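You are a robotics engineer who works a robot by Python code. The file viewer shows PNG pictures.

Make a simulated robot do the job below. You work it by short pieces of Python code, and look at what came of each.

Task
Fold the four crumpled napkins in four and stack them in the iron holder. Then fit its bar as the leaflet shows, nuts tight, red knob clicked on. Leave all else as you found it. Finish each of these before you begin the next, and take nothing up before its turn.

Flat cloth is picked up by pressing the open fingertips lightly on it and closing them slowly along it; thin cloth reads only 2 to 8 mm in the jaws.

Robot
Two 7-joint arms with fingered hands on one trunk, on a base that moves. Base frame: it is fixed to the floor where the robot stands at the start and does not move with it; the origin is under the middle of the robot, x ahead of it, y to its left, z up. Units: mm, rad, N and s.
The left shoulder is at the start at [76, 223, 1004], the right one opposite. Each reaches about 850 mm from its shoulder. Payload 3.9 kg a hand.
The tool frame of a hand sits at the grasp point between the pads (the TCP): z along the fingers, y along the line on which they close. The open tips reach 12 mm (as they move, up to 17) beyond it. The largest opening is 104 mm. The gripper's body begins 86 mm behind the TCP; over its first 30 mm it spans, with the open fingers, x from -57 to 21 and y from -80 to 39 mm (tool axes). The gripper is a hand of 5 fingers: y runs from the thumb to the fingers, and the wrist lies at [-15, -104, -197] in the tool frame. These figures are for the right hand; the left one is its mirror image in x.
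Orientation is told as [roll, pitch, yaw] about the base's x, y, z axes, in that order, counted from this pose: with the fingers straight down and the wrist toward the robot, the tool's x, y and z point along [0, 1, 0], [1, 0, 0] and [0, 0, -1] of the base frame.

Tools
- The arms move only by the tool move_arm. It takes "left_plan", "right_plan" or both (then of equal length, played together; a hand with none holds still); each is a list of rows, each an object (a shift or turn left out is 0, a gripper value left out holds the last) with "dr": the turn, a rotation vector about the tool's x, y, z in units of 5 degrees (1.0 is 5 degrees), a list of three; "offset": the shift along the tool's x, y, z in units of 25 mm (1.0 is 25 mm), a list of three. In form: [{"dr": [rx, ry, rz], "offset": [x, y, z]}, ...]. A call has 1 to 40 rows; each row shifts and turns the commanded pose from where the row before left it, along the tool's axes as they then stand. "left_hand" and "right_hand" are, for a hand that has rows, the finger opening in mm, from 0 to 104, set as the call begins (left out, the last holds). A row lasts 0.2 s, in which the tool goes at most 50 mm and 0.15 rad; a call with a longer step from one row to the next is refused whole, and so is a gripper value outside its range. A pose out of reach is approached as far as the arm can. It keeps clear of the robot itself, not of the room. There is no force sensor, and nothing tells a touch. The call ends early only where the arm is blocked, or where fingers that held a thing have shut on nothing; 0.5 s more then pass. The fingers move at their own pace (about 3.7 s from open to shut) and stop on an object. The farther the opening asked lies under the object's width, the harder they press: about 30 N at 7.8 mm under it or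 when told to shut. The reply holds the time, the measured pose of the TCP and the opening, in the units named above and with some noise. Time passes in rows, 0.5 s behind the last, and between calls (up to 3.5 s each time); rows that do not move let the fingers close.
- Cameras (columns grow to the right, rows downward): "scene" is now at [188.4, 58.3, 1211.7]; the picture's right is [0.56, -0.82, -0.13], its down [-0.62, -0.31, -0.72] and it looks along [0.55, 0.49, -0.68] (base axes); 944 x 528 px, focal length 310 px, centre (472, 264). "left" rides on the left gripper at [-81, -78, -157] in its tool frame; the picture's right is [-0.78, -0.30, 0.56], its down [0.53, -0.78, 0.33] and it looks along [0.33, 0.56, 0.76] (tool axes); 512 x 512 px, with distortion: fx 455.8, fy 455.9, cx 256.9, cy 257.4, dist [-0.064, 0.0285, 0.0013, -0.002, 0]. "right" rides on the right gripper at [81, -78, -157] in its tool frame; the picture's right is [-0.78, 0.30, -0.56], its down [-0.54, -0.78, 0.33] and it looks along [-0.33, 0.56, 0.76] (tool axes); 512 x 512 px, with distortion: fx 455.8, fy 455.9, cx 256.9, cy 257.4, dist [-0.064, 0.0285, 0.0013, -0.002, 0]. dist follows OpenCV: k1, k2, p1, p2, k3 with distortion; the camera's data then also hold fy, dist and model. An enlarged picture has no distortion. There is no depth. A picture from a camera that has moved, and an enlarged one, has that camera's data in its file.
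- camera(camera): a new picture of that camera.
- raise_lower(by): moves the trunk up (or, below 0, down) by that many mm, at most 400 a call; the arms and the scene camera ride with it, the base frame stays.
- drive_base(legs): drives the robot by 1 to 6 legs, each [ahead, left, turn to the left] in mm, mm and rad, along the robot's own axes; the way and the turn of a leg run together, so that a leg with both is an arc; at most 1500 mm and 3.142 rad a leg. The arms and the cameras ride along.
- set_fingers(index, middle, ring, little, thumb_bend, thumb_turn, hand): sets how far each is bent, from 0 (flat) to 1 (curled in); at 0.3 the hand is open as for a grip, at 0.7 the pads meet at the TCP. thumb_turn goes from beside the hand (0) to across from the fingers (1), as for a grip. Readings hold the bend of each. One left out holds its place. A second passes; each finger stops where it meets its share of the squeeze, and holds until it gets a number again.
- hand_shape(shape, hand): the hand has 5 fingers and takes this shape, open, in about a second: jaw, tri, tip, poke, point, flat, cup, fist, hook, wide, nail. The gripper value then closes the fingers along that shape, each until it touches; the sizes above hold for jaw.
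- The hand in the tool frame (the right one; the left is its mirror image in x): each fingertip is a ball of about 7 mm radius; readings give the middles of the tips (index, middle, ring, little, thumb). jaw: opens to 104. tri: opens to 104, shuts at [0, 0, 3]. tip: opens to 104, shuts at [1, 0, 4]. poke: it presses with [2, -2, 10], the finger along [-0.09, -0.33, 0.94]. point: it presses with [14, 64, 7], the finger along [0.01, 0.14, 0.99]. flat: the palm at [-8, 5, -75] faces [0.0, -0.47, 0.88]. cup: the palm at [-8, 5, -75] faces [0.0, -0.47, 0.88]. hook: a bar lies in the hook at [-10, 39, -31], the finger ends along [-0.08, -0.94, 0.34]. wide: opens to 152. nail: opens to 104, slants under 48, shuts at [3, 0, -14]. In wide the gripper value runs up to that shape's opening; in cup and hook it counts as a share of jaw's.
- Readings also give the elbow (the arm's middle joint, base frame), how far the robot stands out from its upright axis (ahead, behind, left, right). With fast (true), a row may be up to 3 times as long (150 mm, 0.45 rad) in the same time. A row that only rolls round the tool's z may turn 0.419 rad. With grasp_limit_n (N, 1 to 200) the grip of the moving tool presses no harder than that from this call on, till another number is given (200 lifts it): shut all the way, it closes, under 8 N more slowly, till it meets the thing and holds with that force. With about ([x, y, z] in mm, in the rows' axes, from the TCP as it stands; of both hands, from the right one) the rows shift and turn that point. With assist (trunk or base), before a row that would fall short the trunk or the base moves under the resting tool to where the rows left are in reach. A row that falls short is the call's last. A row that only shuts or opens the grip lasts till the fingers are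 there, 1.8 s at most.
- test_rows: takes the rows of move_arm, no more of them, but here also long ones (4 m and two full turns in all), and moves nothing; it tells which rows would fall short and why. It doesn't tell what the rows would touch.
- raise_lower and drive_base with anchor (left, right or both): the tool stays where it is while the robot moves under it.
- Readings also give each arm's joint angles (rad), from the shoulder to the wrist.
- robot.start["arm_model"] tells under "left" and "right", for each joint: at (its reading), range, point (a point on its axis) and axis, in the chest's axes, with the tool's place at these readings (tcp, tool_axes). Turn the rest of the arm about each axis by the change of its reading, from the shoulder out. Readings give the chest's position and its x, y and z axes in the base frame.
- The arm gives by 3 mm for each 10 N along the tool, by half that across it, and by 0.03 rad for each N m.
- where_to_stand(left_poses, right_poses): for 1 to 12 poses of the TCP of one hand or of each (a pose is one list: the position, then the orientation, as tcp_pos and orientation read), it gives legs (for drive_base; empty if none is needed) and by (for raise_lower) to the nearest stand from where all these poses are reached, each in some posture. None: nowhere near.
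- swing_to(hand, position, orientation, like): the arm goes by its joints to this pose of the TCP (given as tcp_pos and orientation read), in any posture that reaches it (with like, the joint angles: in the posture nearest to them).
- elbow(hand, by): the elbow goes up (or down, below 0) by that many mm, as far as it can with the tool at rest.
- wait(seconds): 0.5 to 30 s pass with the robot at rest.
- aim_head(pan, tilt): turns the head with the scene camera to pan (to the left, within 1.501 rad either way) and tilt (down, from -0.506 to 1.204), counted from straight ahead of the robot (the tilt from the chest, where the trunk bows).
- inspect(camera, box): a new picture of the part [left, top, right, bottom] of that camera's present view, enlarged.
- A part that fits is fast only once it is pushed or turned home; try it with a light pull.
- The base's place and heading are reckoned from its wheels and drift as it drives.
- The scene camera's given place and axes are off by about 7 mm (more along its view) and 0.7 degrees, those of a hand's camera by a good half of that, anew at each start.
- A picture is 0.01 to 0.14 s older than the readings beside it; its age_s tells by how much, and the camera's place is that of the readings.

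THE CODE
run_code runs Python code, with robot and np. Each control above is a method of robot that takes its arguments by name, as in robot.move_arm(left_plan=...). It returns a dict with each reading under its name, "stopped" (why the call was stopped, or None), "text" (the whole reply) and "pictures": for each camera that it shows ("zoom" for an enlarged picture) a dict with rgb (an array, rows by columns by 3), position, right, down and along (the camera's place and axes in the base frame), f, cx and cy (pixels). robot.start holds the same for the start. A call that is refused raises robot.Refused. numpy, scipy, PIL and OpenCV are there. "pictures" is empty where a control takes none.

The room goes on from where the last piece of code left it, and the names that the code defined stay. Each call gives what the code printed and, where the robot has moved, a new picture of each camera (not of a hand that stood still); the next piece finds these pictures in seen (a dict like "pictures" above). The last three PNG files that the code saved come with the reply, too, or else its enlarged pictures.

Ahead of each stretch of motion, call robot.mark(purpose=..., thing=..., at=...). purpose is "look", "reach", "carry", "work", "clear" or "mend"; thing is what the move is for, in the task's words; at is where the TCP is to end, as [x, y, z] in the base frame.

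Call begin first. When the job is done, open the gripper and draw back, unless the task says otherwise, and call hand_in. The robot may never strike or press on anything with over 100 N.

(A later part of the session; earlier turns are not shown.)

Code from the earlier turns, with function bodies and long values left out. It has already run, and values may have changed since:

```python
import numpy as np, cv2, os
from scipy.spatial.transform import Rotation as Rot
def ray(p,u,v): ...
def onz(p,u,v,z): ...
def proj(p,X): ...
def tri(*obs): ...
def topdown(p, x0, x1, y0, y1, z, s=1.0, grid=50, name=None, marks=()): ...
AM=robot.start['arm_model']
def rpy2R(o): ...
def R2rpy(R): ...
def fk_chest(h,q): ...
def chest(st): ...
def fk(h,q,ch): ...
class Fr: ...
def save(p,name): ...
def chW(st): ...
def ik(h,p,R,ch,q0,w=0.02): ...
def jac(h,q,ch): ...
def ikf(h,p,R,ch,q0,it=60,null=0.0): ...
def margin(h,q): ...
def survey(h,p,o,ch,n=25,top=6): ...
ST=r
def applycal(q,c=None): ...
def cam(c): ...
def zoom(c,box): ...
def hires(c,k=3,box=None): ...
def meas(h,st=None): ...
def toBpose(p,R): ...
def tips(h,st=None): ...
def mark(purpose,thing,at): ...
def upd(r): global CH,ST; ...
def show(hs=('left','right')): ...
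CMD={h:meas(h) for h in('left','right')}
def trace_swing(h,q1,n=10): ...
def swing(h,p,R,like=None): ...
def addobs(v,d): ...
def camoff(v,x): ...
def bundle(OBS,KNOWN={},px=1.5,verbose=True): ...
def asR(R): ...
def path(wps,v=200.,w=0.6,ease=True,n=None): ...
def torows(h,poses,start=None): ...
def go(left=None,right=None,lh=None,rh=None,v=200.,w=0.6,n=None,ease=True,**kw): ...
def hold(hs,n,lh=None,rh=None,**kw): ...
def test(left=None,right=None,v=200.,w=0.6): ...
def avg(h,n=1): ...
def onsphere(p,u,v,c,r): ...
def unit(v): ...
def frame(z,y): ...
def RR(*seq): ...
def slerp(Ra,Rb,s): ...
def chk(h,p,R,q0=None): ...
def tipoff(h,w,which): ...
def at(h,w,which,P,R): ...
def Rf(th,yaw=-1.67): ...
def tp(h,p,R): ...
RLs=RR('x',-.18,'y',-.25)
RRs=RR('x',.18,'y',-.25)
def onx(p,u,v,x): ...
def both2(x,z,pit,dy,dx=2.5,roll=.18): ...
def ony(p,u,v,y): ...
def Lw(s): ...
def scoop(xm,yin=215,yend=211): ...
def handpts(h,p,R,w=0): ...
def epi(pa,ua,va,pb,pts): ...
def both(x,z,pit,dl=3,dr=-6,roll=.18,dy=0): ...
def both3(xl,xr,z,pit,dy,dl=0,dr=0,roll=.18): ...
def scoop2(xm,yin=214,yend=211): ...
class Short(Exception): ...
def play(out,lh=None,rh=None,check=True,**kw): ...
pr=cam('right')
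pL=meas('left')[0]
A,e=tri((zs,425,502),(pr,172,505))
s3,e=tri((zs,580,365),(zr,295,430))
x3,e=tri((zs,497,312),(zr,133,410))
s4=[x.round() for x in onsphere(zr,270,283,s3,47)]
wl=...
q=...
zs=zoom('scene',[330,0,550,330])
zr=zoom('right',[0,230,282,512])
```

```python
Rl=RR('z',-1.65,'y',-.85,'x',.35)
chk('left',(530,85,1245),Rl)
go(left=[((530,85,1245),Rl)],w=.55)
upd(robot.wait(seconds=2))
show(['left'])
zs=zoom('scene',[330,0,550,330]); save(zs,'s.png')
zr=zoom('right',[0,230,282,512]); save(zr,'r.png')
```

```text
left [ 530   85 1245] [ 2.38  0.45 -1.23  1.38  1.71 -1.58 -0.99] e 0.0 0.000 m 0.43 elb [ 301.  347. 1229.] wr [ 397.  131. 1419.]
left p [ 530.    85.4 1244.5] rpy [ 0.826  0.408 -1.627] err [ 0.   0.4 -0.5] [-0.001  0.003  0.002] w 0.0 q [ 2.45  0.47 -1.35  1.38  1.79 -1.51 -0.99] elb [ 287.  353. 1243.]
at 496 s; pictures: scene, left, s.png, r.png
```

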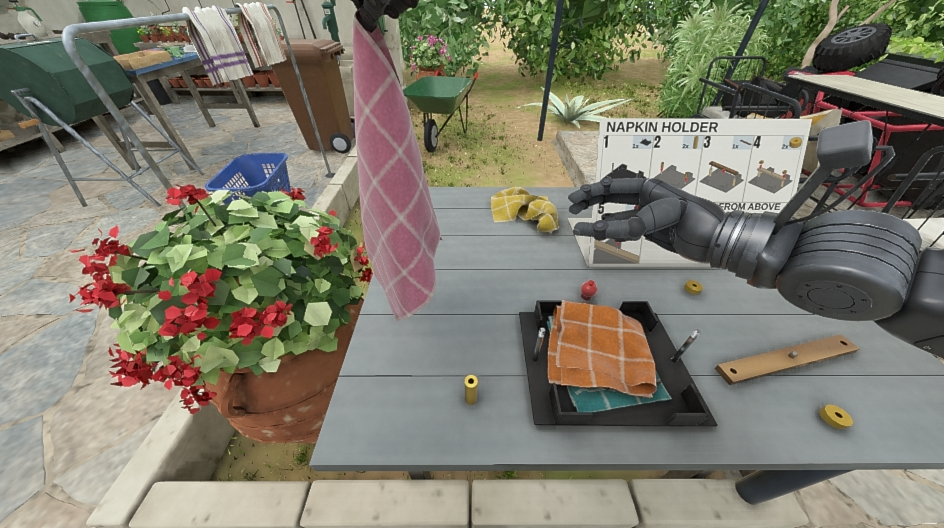

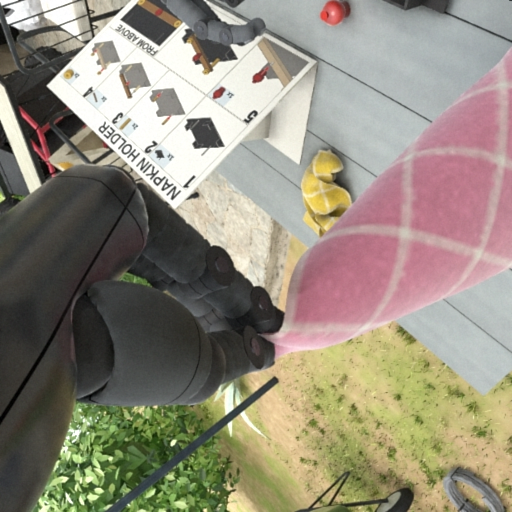

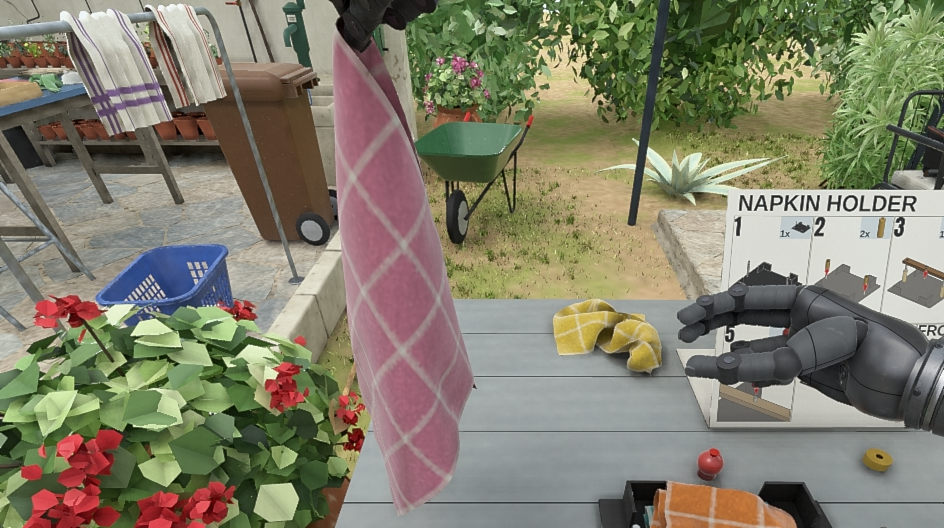

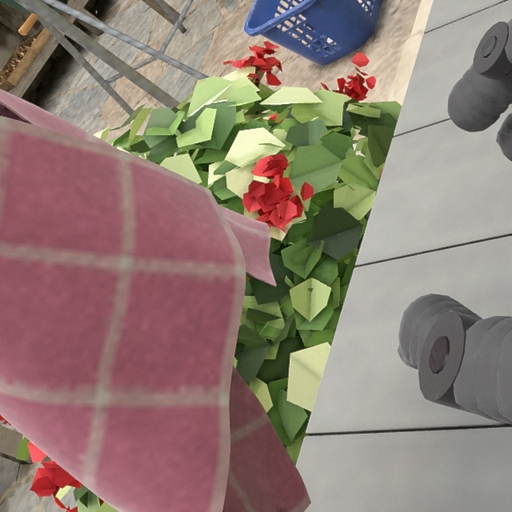

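```python
zr=zoom('right',[60,290,180,410]); save(zr,'r.png')
zs=zoom('scene',[400,170,480,290]); save(zs,'s.png')
print(AM['left'] if isinstance(AM,dict) else AM)
Rl=CMD['left'][1]
for p in [(470,60,1215),(440,20,1215),(430,100,1215)]:
  q=None
  for d in [-.5,-1.,-1.4,-1.8,-2.1]:
    q=chk('left',p,Rot.from_euler('z',d).as_matrix()@Rl,q)
```

```text
{'at': [0.56444, 1.80729, 0.23265, 1.83015, 1.76505, -1.42611, 0.3077], 'range': [[-1.15192, 2.96706], [-0.40143, 2.56563], [-2.56563, 2.56563], [0.03491, 2.51327], [-2.86234, 2.86234], [-2.00713, 2.00713], [-3.00197, 3.00197]], 'point': [[38.4, 151.3, 0.7], [38.3, 220.8, 0.9], [25.9, 316.3, 20.5], [11.0, 538.0, 80.5], [80.9, 527.2, 149.6], [226.9, 465.0, 280.3], [269.4, 465.1, 245.4]], 'axis': [[0.0005, -1.0, -0.0022], [0.8441, -0.0007, 0.5362], [0.1261, -0.9717, -0.1999], [0.7017, 0.2298, -0.6744], [-0.7101, 0.3026, -0.6357], [-0.1924, -0.952, -0.2382], [-0.7726, -0.0027, 0.6349]], 'slides': [False, False, False, False, False, False, False], 'tcp': [374.8, 450.7, 113.1], 'tool_axes': [[0.0001, 1.0, 0.0044], [0.972, -0.0012, 0.2349], [0.2349, 0.0043, -0.972]]}
left [ 470   60 1215] [ 2.23  0.56 -1.06  1.59  1.95 -1.54 -1.28] e 0.0 0.000 m 0.47 elb [ 310.  380. 1187.] wr [ 376.  164. 1389.]
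left [ 470   60 1215] [ 2.12  0.51 -0.94  1.39  2.16 -1.71 -1.8 ] e 0.0 0.000 m 0.30 elb [ 330.  367. 1162.] wr [ 437.  197. 1389.]
left [ 470   60 1215] [ 2.1   0.41 -0.93  1.13  2.3  -1.93 -2.19] e 0.0 0.000 m 0.07 elb [ 344.  336. 1164.] wr [ 493.  199. 1389.]
left [ 470   60 1215] [ 2.25  0.29 -1.25  0.78  2.56 -2.01 -2.7 ] e 36.8 0.167 m 0.00 elb [ 337.  297. 1205.] wr [ 546.  181. 1391.]
left [ 470   60 1215] [ 2.36 -0.07 -1.09  0.03  2.24 -2.01 -3.  ] e 136.3 0.687 m 0.00 elb [ 321.  181. 1241.] wr [ 571.  168. 1412.]
left [ 440   20 1215] [ 2.25  0.49 -1.04  1.65  1.92 -1.52 -1.14] e 0.0 0.000 m 0.49 elb [ 316.  358. 1198.] wr [ 346.  124. 1389.]
left [ 440   20 1215] [ 2.12  0.45 -0.91  1.48  2.14 -1.65 -1.67] e 0.0 0.000 m 0.36 elb [ 337.  349. 1166.] wr [ 407.  157. 1389.]
left [ 440   20 1215] [ 2.08  0.36 -0.88  1.26  2.29 -1.85 -2.06] e 0.0 0.000 m 0.16 elb [ 350.  322. 1160.] wr [ 463.  159. 1389.]
left [ 440   20 1215] [ 2.17  0.27 -1.07  0.97  2.49 -2.01 -2.5 ] e 14.6 0.066 m 0.00 elb [ 348.  291. 1187.] wr [ 515.  139. 1389.]
left [ 440   20 1215] [ 2.3   0.12 -1.32  0.6   2.64 -2.01 -2.92] e 75.8 0.342 m 0.00 elb [ 337.  239. 1221.] wr [ 553.  120. 1397.]
left [ 430  100 1215] [ 2.24  0.7  -1.01  1.72  2.03 -1.58 -1.24] e 0.0 0.000 m 0.43 elb [ 286.  418. 1179.] wr [ 336.  204. 1389.]
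left [ 430  100 1215] [ 2.11  0.65 -0.89  1.53  2.24 -1.73 -1.74] e 0.0 0.000 m 0.28 elb [ 309.  406. 1153.] wr [ 397.  237. 1389.]
left [ 430  100 1215] [ 2.08  0.55 -0.88  1.32  2.39 -1.93 -2.1 ] e 0.0 0.000 m 0.07 elb [ 327.  379. 1151.] wr [ 453.  239. 1389.]
left [ 430  100 1215] [ 2.21  0.47 -1.16  1.06  2.61 -2.01 -2.56] e 27.5 0.125 m 0.00 elb [ 325.  353. 1187.] wr [ 506.  220. 1390.]
left [ 430  100 1215] [ 2.32  0.33 -1.39  0.76  2.72 -2.01 -2.94] e 86.1 0.388 m 0.00 elb [ 325.  308. 1219.] wr [ 544.  203. 1400.]
at 498 s; pictures: r.png, s.png
```

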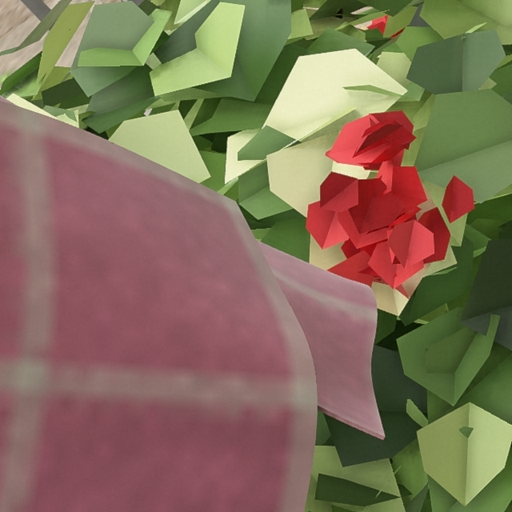

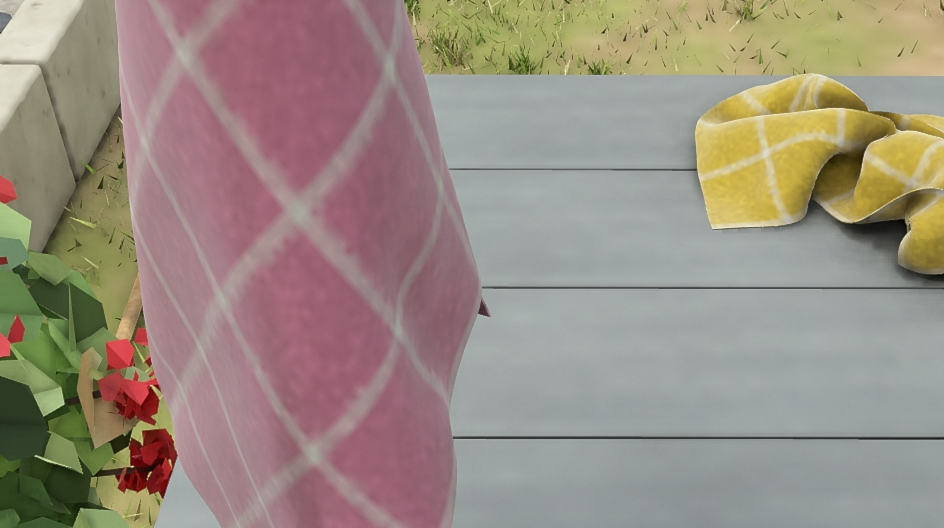

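```python
Rl2=Rot.from_euler('z',-1.3).as_matrix()@Rl
chk('left',(462,75,1250),Rl2)
for yaw in [.5,.8,1.1,1.4]:
    chk('right',(480,10,1035),RR('x',1.45,'z',yaw))
go(left=[((462,75,1250),Rl2)],w=.55)
upd(robot.wait(seconds=2))
show(['left'])
zs=zoom('scene',[320,0,540,350]); save(zs,'s.png')
zr=zoom('right',[0,230,282,512]); save(zr,'r.png')
```

```text
left [ 462   75 1250] [ 2.19  0.43 -0.92  1.1   2.3  -1.94 -2.1 ] e 0.0 0.000 m 0.06 elb [ 331.  341. 1186.] wr [ 471.  215. 1424.]
right [ 480   10 1035] [ 1.1   0.57 -0.65  1.8   1.89 -0.88  0.85] e 0.0 0.000 m 0.71 elb [ 295. -391.  886.] wr [ 483. -214. 1044.]
right [ 480   10 1035] [ 1.16  0.37 -0.56  1.5   2.06 -1.27  0.6 ] e 0.0 0.000 m 0.74 elb [ 327. -334.  886.] wr [ 549. -203. 1044.]
right [ 480   10 1035] [ 1.3   0.22 -0.59  1.15  2.19 -1.6   0.41] e 0.0 0.000 m 0.41 elb [ 357. -286.  918.] wr [ 609. -173. 1044.]
right [ 480   10 1035] [ 1.49  0.05 -0.7   0.71  2.29 -1.93  0.19] e 0.0 0.000 m 0.08 elb [ 381. -230.  974.] wr [ 657. -127. 1044.]
left p [ 462.3   75.2 1249.1] rpy [ 0.829  0.408 -2.926] err [ 0.3  0.2 -0.9] [-0.     0.001  0.002] w 0.0 q [ 2.22  0.44 -1.    1.11  2.35 -1.91 -2.12] elb [ 325.  349. 1192.]
at 504 s; pictures: scene, left, s.png, r.png
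```

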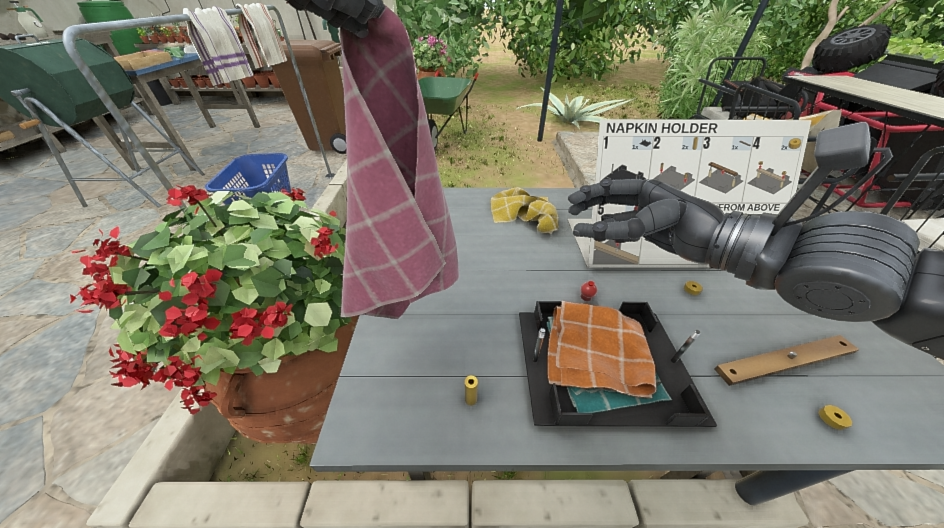

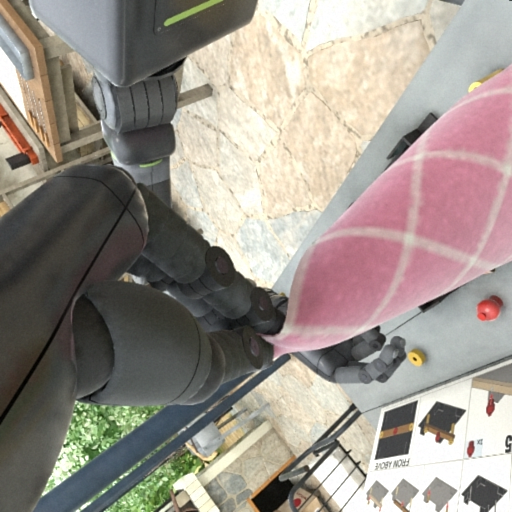

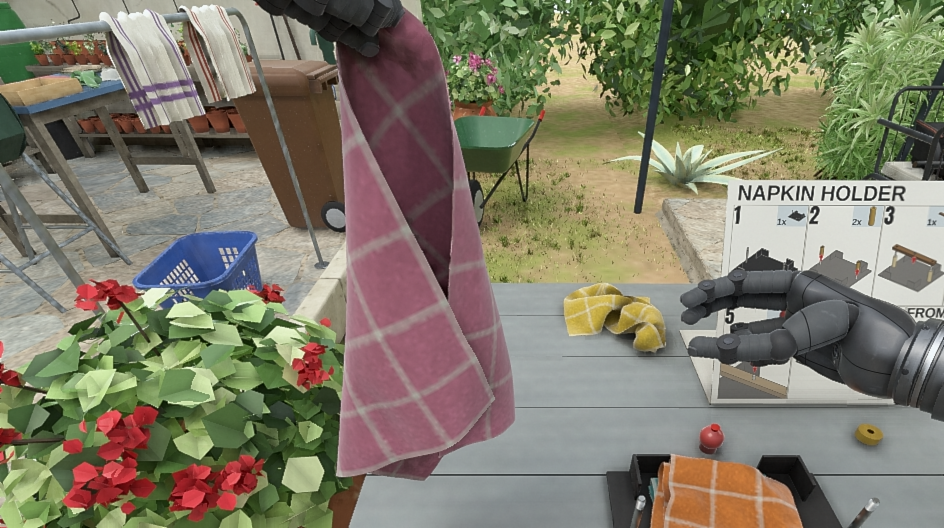

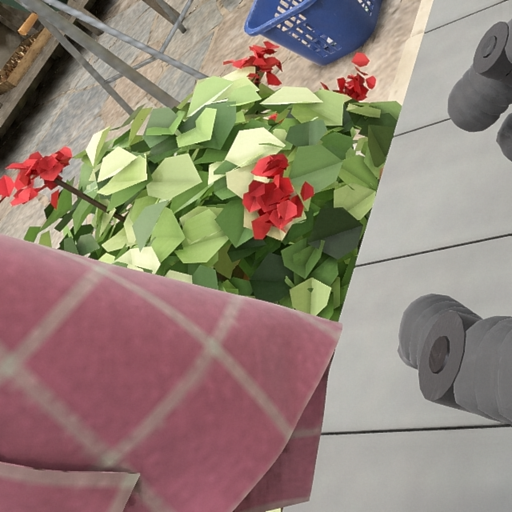

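```python
zs=zoom('scene',[380,170,480,310]); save(zs,'s.png')
zr=zoom('right',[0,392,120,512]); save(zr,'r.png')
```

```text
at 504 s; pictures: s.png, r.png
```

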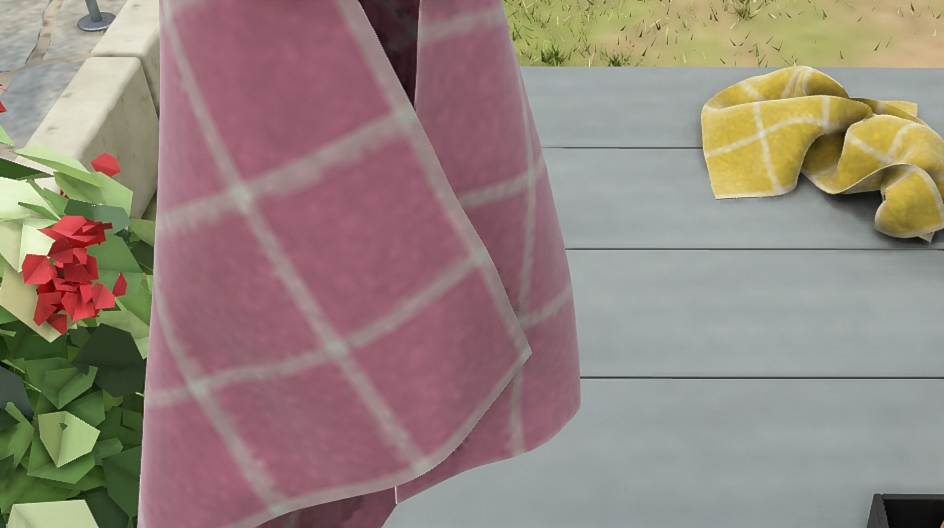

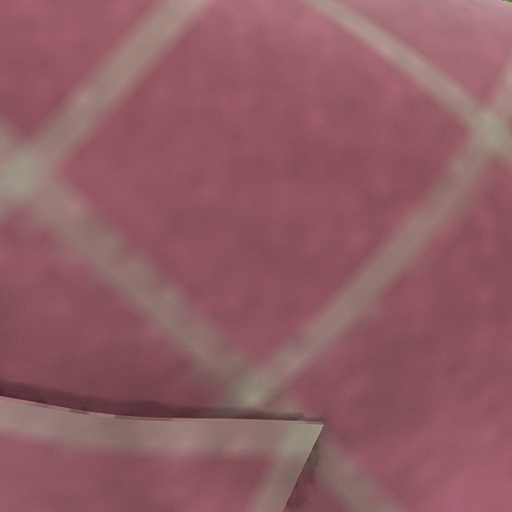

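```python
pr=cam('right')
D,e=tri((zs,532,352),(zr,323,424)); print('D',D.round(1),e)
Bx,e=tri((zs,522,322),(zr,252,400)); print('Bx',Bx.round(1),e)
Bx2,e=tri((zs,535,172),(zr,20,180)); print('Bx2',Bx2.round(1),e)
Bx3,e=tri((zs,572,292),(zr,492,130)); print('Bx3',Bx3.round(1),e)
print(epi(zr,0,397,zs,[(532,352),(490,250),(410,110)]),epi(zr,283,511,zs,[(532,352),(480,420),(422,470)]))
for uv,d in [((483,255),46),((422,470),46),((340,352),66)]: print(uv,[x.round(1) for x in onsphere(zs,*uv,D,d)])
print(tri((zs,517,452),(pr,128,512)))
```

```text
D [ 458.9   25.8 1009.4] [0.0, 0.0]
Bx [ 459.    28.1 1021. ] [0.7, 0.7]
Bx2 [ 471.2   22.5 1069.1] [0.6, 0.6]
Bx3 [ 501.5   15.7 1004.3] [3.4, 3.4]
(array([ 448.83 ,   33.302, 1052.252]), 0.1, (496, 265)) (array([ 448.055,   32.642, 1005.926]), 0.0, (509, 383))
(483, 255) [array([ 452.2,   37.4, 1053.4]), array([ 499.9,   45. , 1017.4])]
(422, 470) [array([426.7,  59.3, 988. ]), array([426.7,  59.3, 988. ])]
(340, 352) [array([ 428.1,   77.5, 1036.4]), array([ 467.5,   90.7, 1001.2])]
(array([461.205,  33.889, 960.692]), [0.5, 0.5])
at 504 s; pictures: none, as the robot has not moved
```

```python
Rl3=Rot.from_euler('y',-.5).as_matrix()@Rot.from_euler('z',-.15).as_matrix()@Rl2
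chk('left',(475,75,1250),Rl3)
go(left=[((475,75,1250),Rl3)],w=.5)
upd(robot.wait(seconds=2))
show(['left'])
zs=zoom('scene',[320,0,540,350]); save(zs,'s.png')
zr=zoom('right',[0,230,282,512]); save(zr,'r.png')
```

```text
left [ 475   75 1250] [ 2.19  0.54 -0.94  1.36  2.1  -1.8  -2.47] e 0.0 0.000 m 0.20 elb [ 318.  374. 1180.] wr [ 418.  212. 1417.]
left p [ 475.1   75.6 1249.5] rpy [ 0.876  0.908 -3.044] err [ 0.1  0.6 -0.5] [ 0.002 -0.     0.004] w 0.0 q [ 2.2   0.53 -0.95  1.36  2.11 -1.8  -2.46] elb [ 316.  376. 1182.]
at 507 s; pictures: scene, left, s.png, r.png
```

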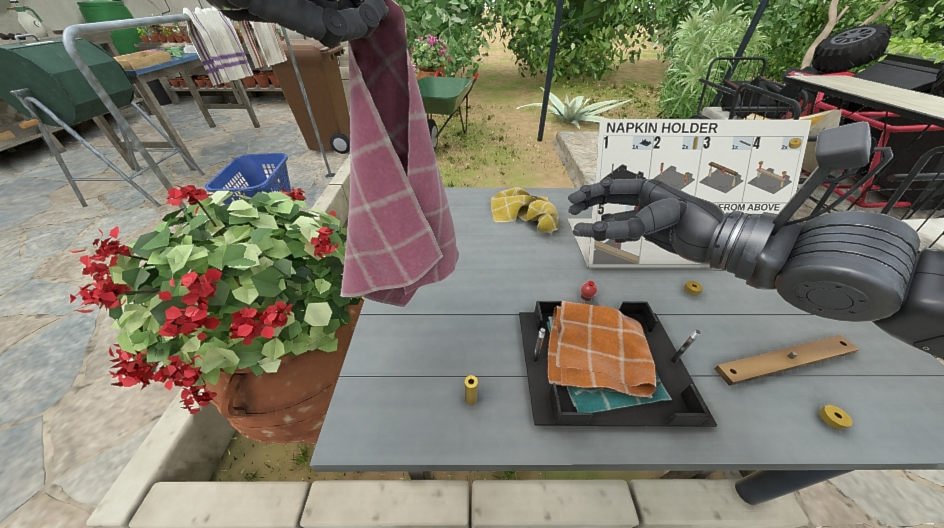

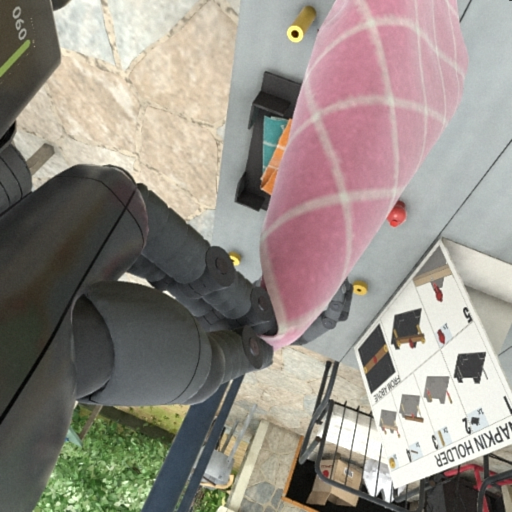

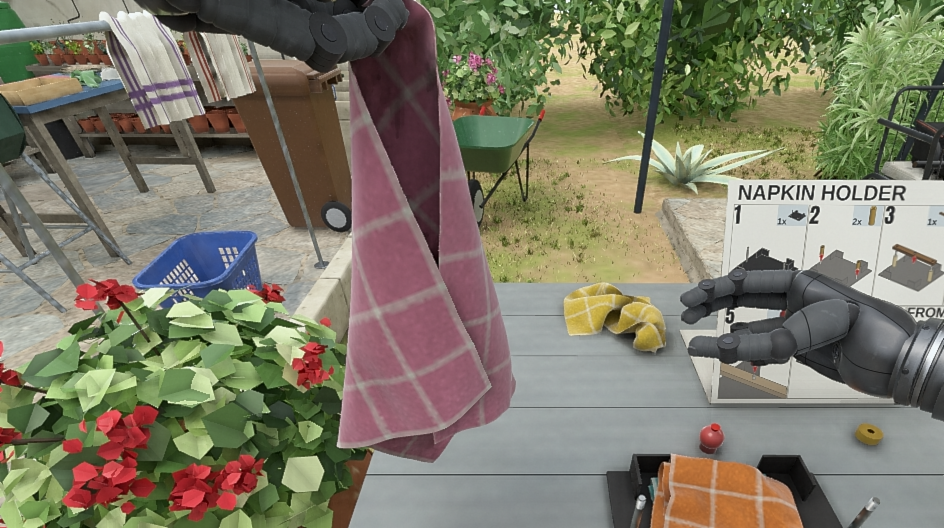

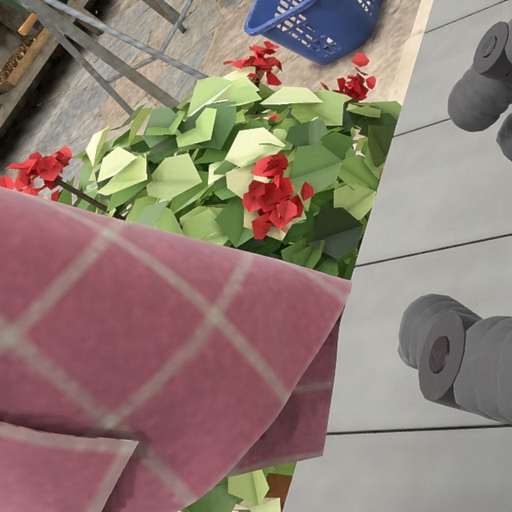

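```python
zs=zoom('scene',[380,160,480,300]); save(zs,'s.png')
zr=zoom('right',[0,372,140,512]); save(zr,'r.png')
```

```text
at 507 s; pictures: s.png, r.png
```

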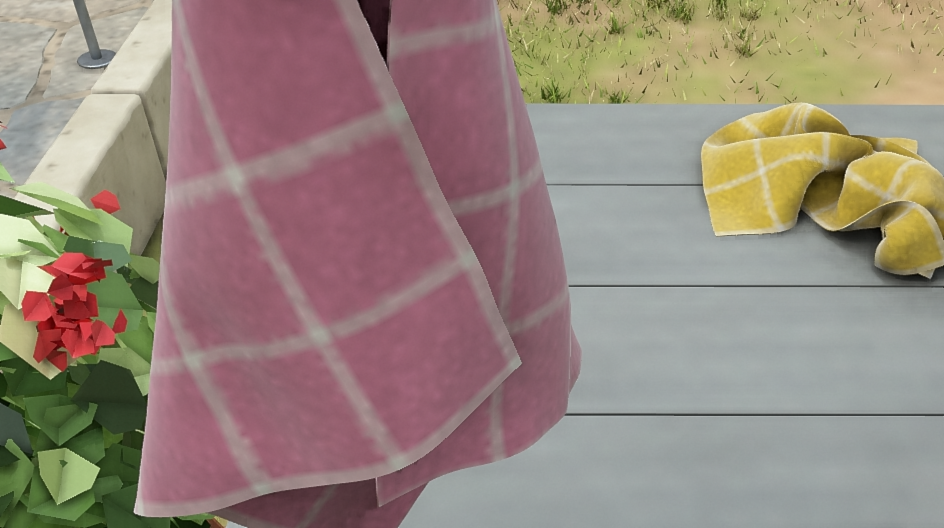

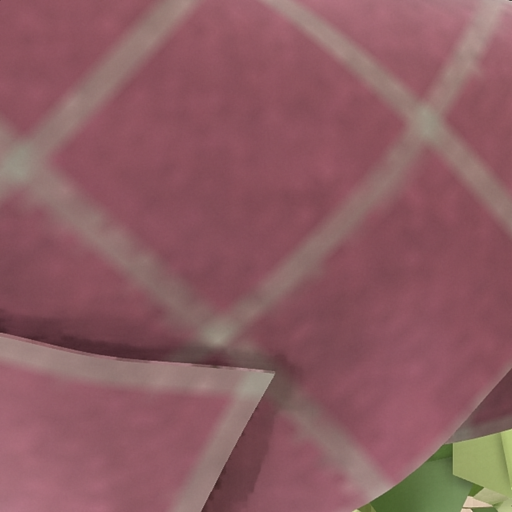

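```python
pr=cam('right')
D,e=tri((zs,521,363),(zr,275,372)); print('D',D.round(1),e)
Bx,e=tri((zs,503,328),(zr,218,337)); print('Bx',Bx.round(1),e)
Bx2,e=tri((zs,514,190),(zr,18,163)); print('Bx2',Bx2.round(1),e)
Bx3,e=tri((zs,570,298),(zr,427,125)); print('Bx3',Bx3.round(1),e)
Bl,e=tri((zs,500,460),(zr,385,493)); print('Bl',Bl.round(1),e)
for uv in [(0,333),(100,355)]: print(epi(zr,*uv,zs,[(521,363),(480,262),(440,185),(400,105)]))
print(epi(zr,204,511,zs,[(521,363),(465,415),(402,467)]))
for uv,d in [((475,255),46),((402,467),46),((322,338),66),((400,108),93)]: print(uv,[x.round(1) for x in onsphere(zs,*uv,D,d)])
print([x.round(1) for x in onsphere(zs,380,505,Bl,45)])
```

```text
D [ 468.2   29.9 1012.4] [0.1, 0.1]
Bx [ 471.2   35.  1023.4] [0.8, 0.8]
Bx2 [ 480.5   29.6 1070.6] [0.3, 0.3]
Bx3 [ 511.9   16.5 1008.7] [2.4, 2.4]
Bl [459.2  38.5 976.2] [0.1, 0.1]
(array([ 459.563,   38.175, 1056.666]), 0.1, (482, 267))
(array([ 461.224,   34.694, 1040.842]), 0.3, (498, 307))
(array([ 448.411,   50.896, 1002.703]), 0.0, (452, 425))
(475, 255) [array([ 465.5,   40.9, 1056.9]), array([ 508. ,   47.8, 1027. ])]
(402, 467) [array([438.7,  66.7, 993.5]), array([438.7,  66.7, 993.5])]
(322, 338) [array([ 446.6,   85.8, 1039.9]), array([ 474.7,   95.4, 1017. ])]
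(400, 108) [array([ 474.8,   59.3, 1100.4]), array([ 526. ,   70.5, 1072.9])]
[array([432.7,  74.3, 982.2]), array([451.8,  80.3, 961.5])]
at 507 s; pictures: none, as the robot has not moved
```

```python
f=unit(np.array([-.05,.99,-.15])); RD=frame(f,np.array([1.,0,0]))
Pf=np.array([461.,51,1063]); ax=unit(np.array([-.42,.9,0]))
wr=[at('right',24,'f',Pf-48*ax,RD),at('right',24,'f',Pf,RD)]
q=None
for p,R in wr: q=chk('right',p,R,q)
mark('reach','pink napkin',wr[-1][0]+[8,0,-38])
go(right=wr,rh=24,v=[150,60])
show(['right'])
zs=zoom('scene',[380,160,480,300]); save(zs,'s.png')
zr=zoom('right',[120,220,376,476]); save(zr,'r.png')
```

```text
right [ 463.    3. 1064.] [ 1.33  0.86 -0.95  2.24  0.96 -0.61  2.02] e 0.0 0.000 m 0.27 elb [ 272. -462.  962.] wr [ 368. -199. 1079.]
right [ 442.   46. 1064.] [ 1.1   0.53 -0.69  2.29  0.82 -0.95  1.92] e 0.0 0.000 m 0.23 elb [ 299. -380.  881.] wr [ 348. -156. 1079.]
right p [ 440.8   47.6 1064.9] rpy [1.419 0.01  0.052] err [-1.6  1.3  1.2] [-0.002  0.002  0.003] w 24.1 q [ 1.64  0.82 -1.3   2.3   0.61 -0.59  2.5 ] elb [ 298. -448. 1024.]
at 510 s; pictures: scene, right, s.png, r.png
```

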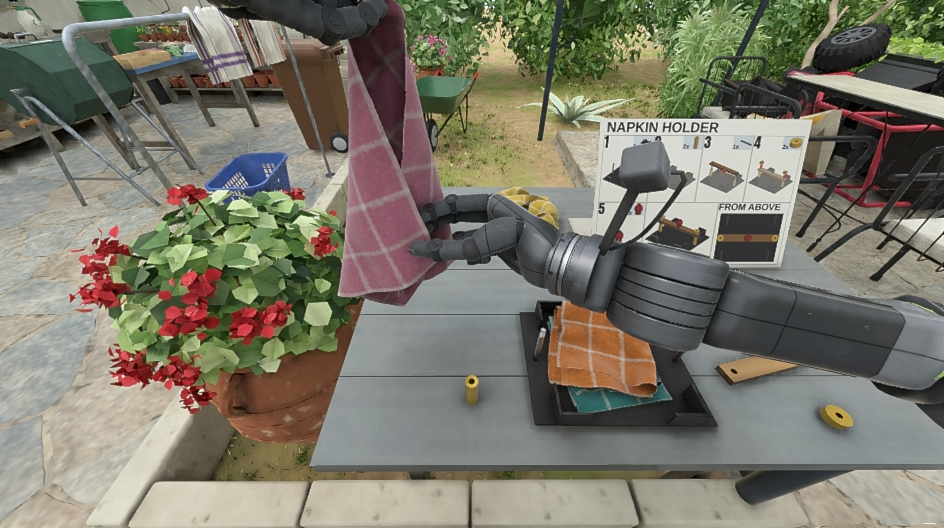

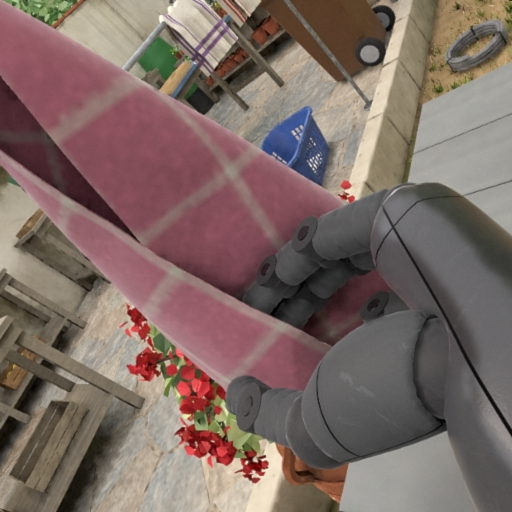

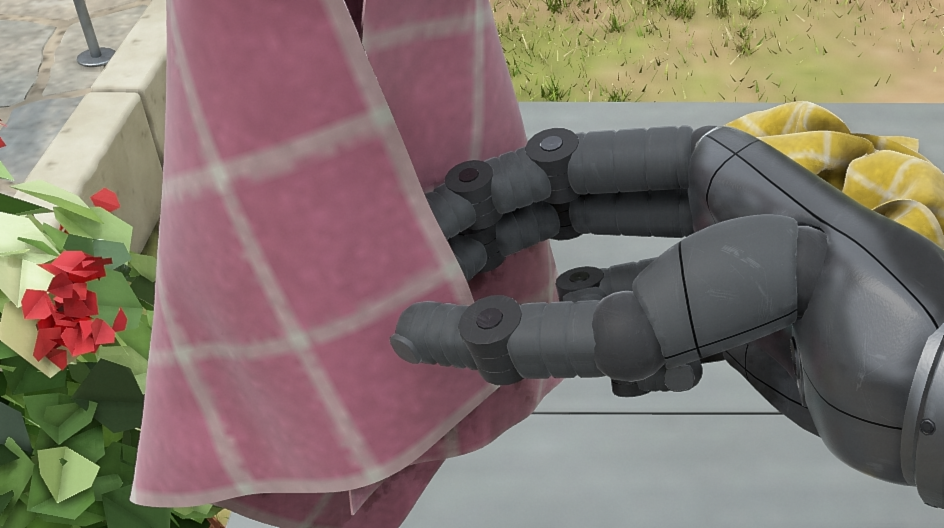

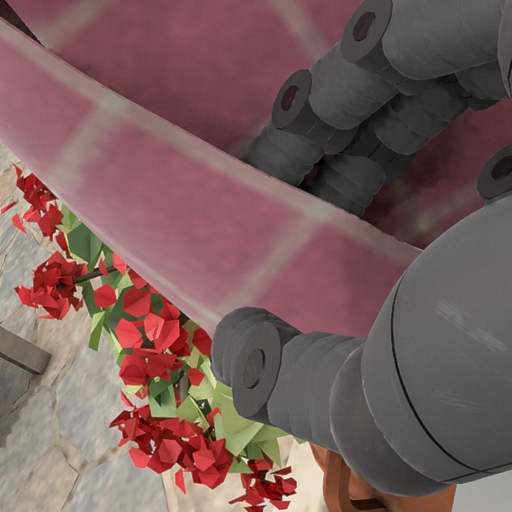

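```python
p,R=CMD['right']
go(right=[(p+[-8,0,-36],R)],v=55)
zs=zoom('scene',[380,180,480,320]); save(zs,'s.png')
zr=zoom('right',[120,220,376,476]); save(zr,'r.png')
```

```text
at 513 s; pictures: scene, right, s.png, r.png
```

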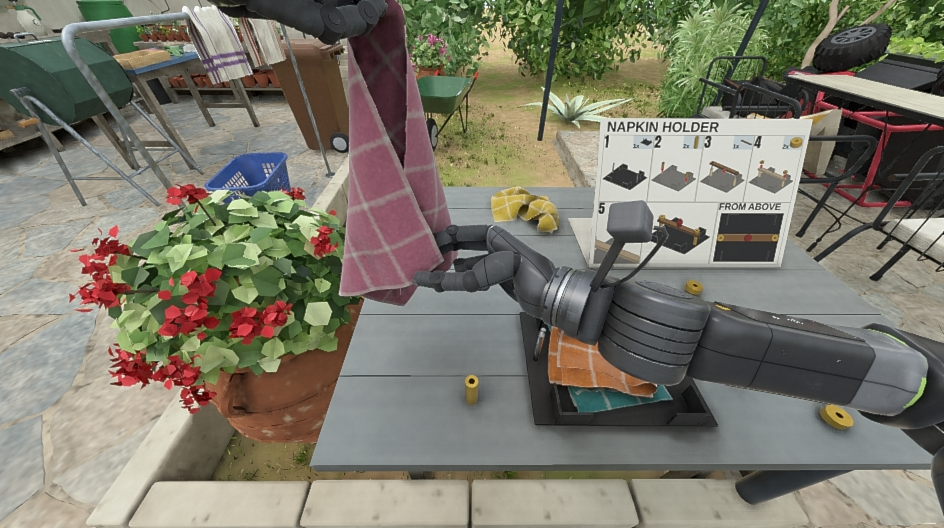

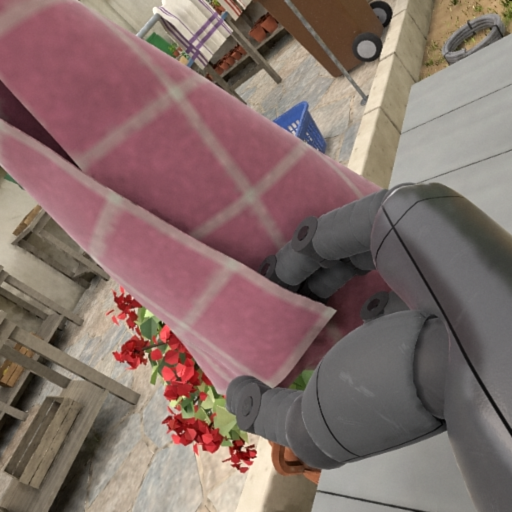

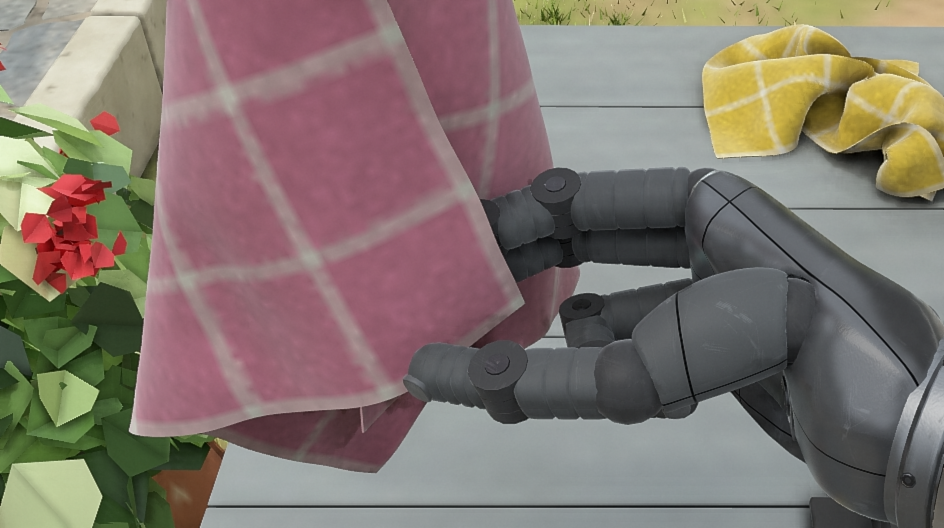

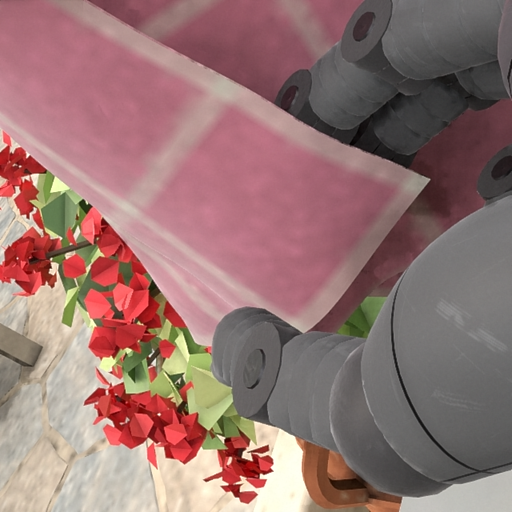

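```python
p,R=meas('right')
for nm,a,b in [('D',(524,303),(431,179)),('top1',(470,188),(232,88)),('low1',(385,400),(303,332))]:
    X,e=tri((zs,*a),(zr,*b)); print(nm,X.round(1),e,'tool',(R.T@(X-p)).round(1))
print(np.array(ST['right_fingertips']))
```

```text
D [ 461.    29.  1010.8] [0.1, 0.1] tool [-20.8  26.8 -17. ]
top1 [ 454.8   41.4 1060. ] [0.4, 0.4] tool [ 29.7  20.8 -11.7]
low1 [430.9  70.7 997. ] [0.0, 0.0] tool [-28.3  -0.9  27.9]
[[  8.9  18.7   4. ]
 [ -9.1  18.7   3.9]
 [-25.   -7.6 -54.8]
 [-37.1  -8.2 -61.6]
 [  0.4 -19.8   3.4]]
at 513 s; pictures: none, as the robot has not moved
```

```python
p,R=CMD['right']
go(right=[(p+R@np.array([-2,12,-3]),R)],rh=0,n=3,grasp_limit_n=12)
hold(['right'],2)
print(ST['right_width'])
p,R=CMD['right']
mark('work','pink napkin',(520,-37,1145))
go(right=[(p+[0,-55,20],R)],v=100)
zs=zoom('scene',[330,120,560,330]); save(zs,'s.png')
zr=zoom('right',[120,220,376,476]); save(zr,'r.png')
```

```text
0.0
at 517 s; pictures: scene, right, s.png, r.png
```

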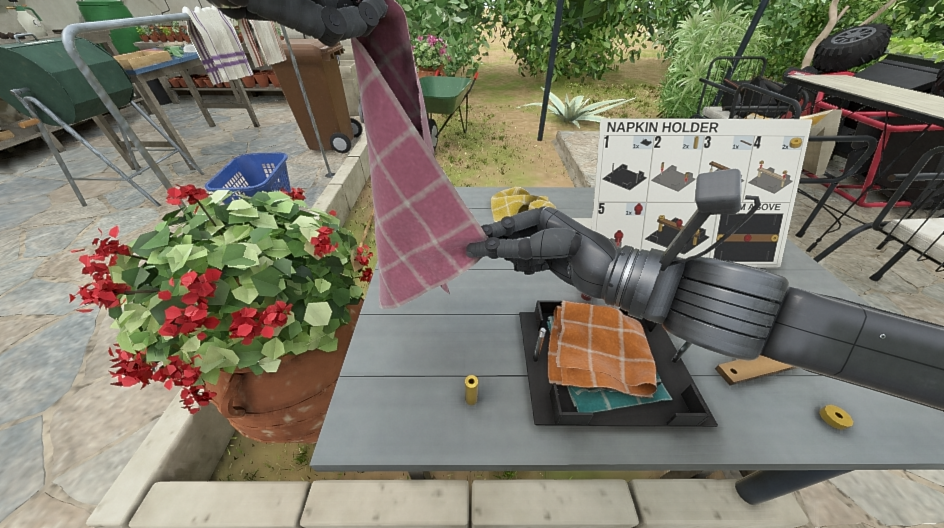

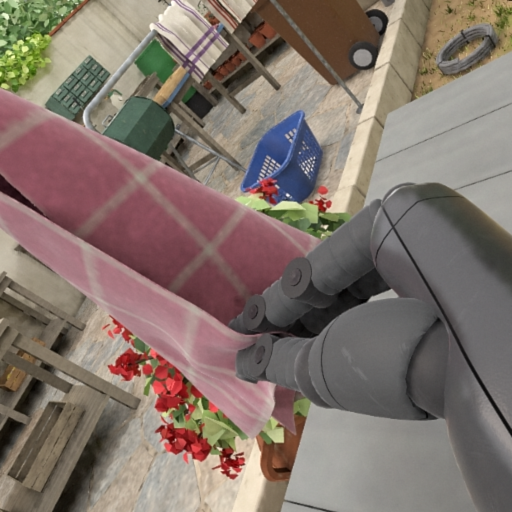

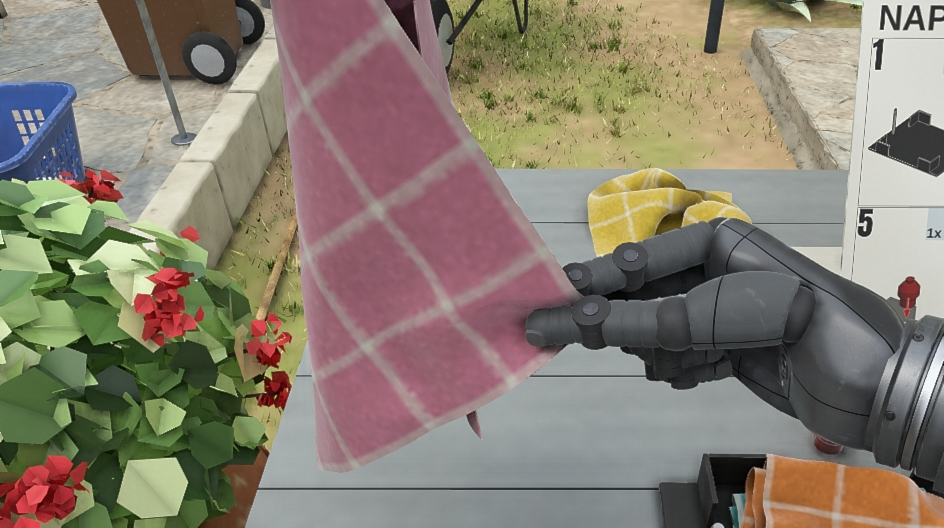

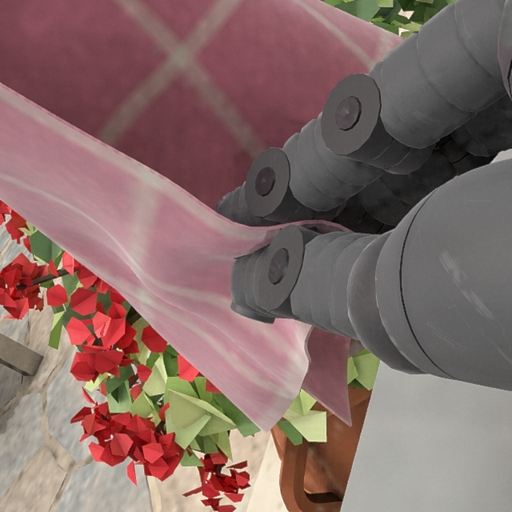

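```python
Rr0=CMD['right'][1]
wl=[((490,110,1235),RR('z',-1.7,'y',-.75,'x',.25)),((505,165,1195),RR('z',-.75,'y',-.45,'x',-.1)),((512,236,1145),RLs)]
wr=[((475,-25,1070),slerp(Rr0,RRs,.3)),((500,-30,1110),slerp(Rr0,RRs,.65)),((512,-8,1145),RRs)]
go(left=wl,right=wr,v=150,w=.65)
upd(robot.wait(seconds=.5))
show()
pl=cam('left'); pr=cam('right'); zs=zoom('scene',[190,70,570,370]); save(zs,'s.png')
```

```text
left p [ 511.5  239.5 1144.5] rpy [-0.176 -0.251  0.001] err [-0.5  3.5 -0.5] [ 0.004 -0.001  0.002] w 0.0 q [ 2.36  1.05 -1.44  1.89  1.49 -1.4   0.93] elb [ 207.  497. 1151.]
right p [ 510.7   -5.  1145.6] rpy [ 0.185 -0.251  0.001] err [-1.3  3.   0.6] [ 0.005 -0.001  0.002] w 0.0 q [ 2.56  0.44 -1.69  1.77  1.49 -1.28  1.44] elb [ 271. -344. 1265.]
at 526 s; pictures: scene, right, left, s.png
```

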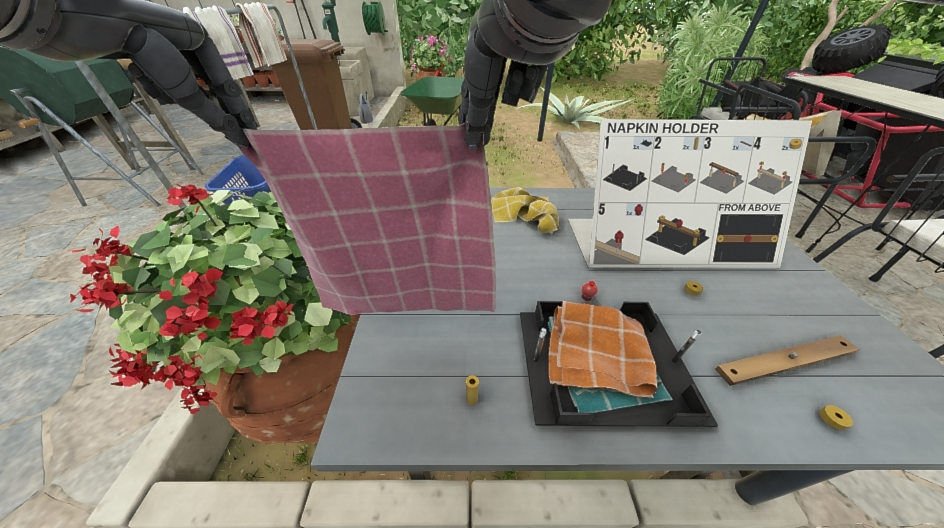

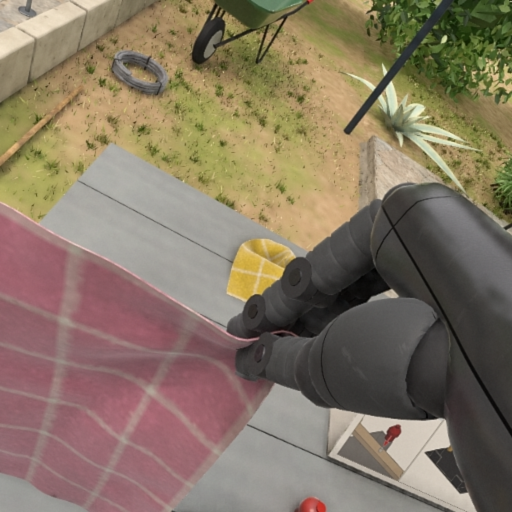

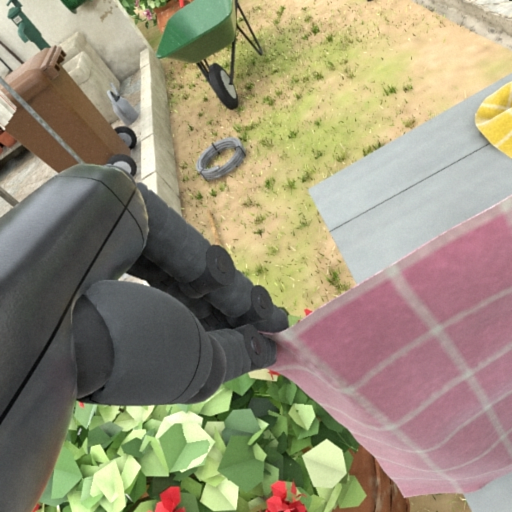

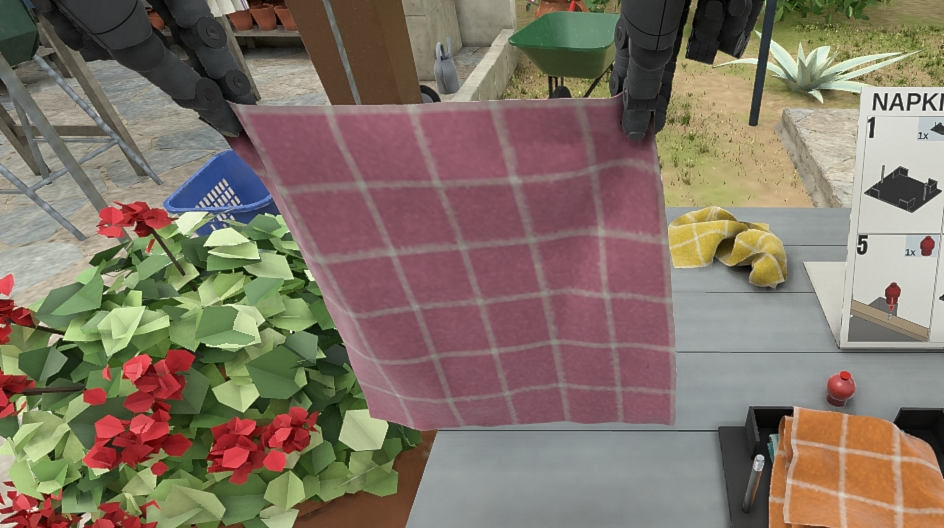

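```python
for nm,a,p_,b in [('BL',(370,415),pl,(405,496)),('s1',(245,108),pl,(290,338)),('s2',(330,105),pl,(392,267)),('s5',(580,98),pr,(190,318)),('s4',(495,102),pr,(75,248)),('x21',(362,187),pl,(440,330))]:
    X,e=tri((zs,*a),(p_,*b)); print(nm,X.round(1),e)
for nm,uv in [('BL',(370,415)),('b1',(420,430)),('b2',(460,426)),('b3',(515,422)),('b4',(568,420)),('b5',(620,422)),('BR',(675,424)),('R1',(660,170)),('L1',(283,190))]: print(nm,onx(zs,*uv,512).round(1))
zl=zoom('left',[200,270,442,512]); save(zl,'l.png')
zs1=zoom('scene',[200,100,340,230]); save(zs1,'s.png')
```

```text
BL [517.5 246.8 858.9] [0.4, 0.4]
s1 [ 501.9  223.2 1148.2] [0.8, 0.8]
s2 [ 509.9  176.5 1148. ] [0.0, 0.0]
s5 [ 501.2   28.3 1155.6] [0.7, 0.7]
s4 [ 510.3   78.9 1150.3] [0.1, 0.1]
x21 [ 504.2  170.4 1099.7] [1.1, 1.1]
BL [512.  243.2 865.1]
b1 [512.  201.8 843.4]
b2 [512.  161.8 849.9]
b3 [512.  108.2 856.5]
b4 [512.   57.5 860. ]
b5 [512.    8.4 857.7]
BR [512.  -44.  855.3]
R1 [ 512.   -20.  1108.4]
L1 [ 512.   228.8 1092.5]
at 526 s; pictures: l.png, s.png
```

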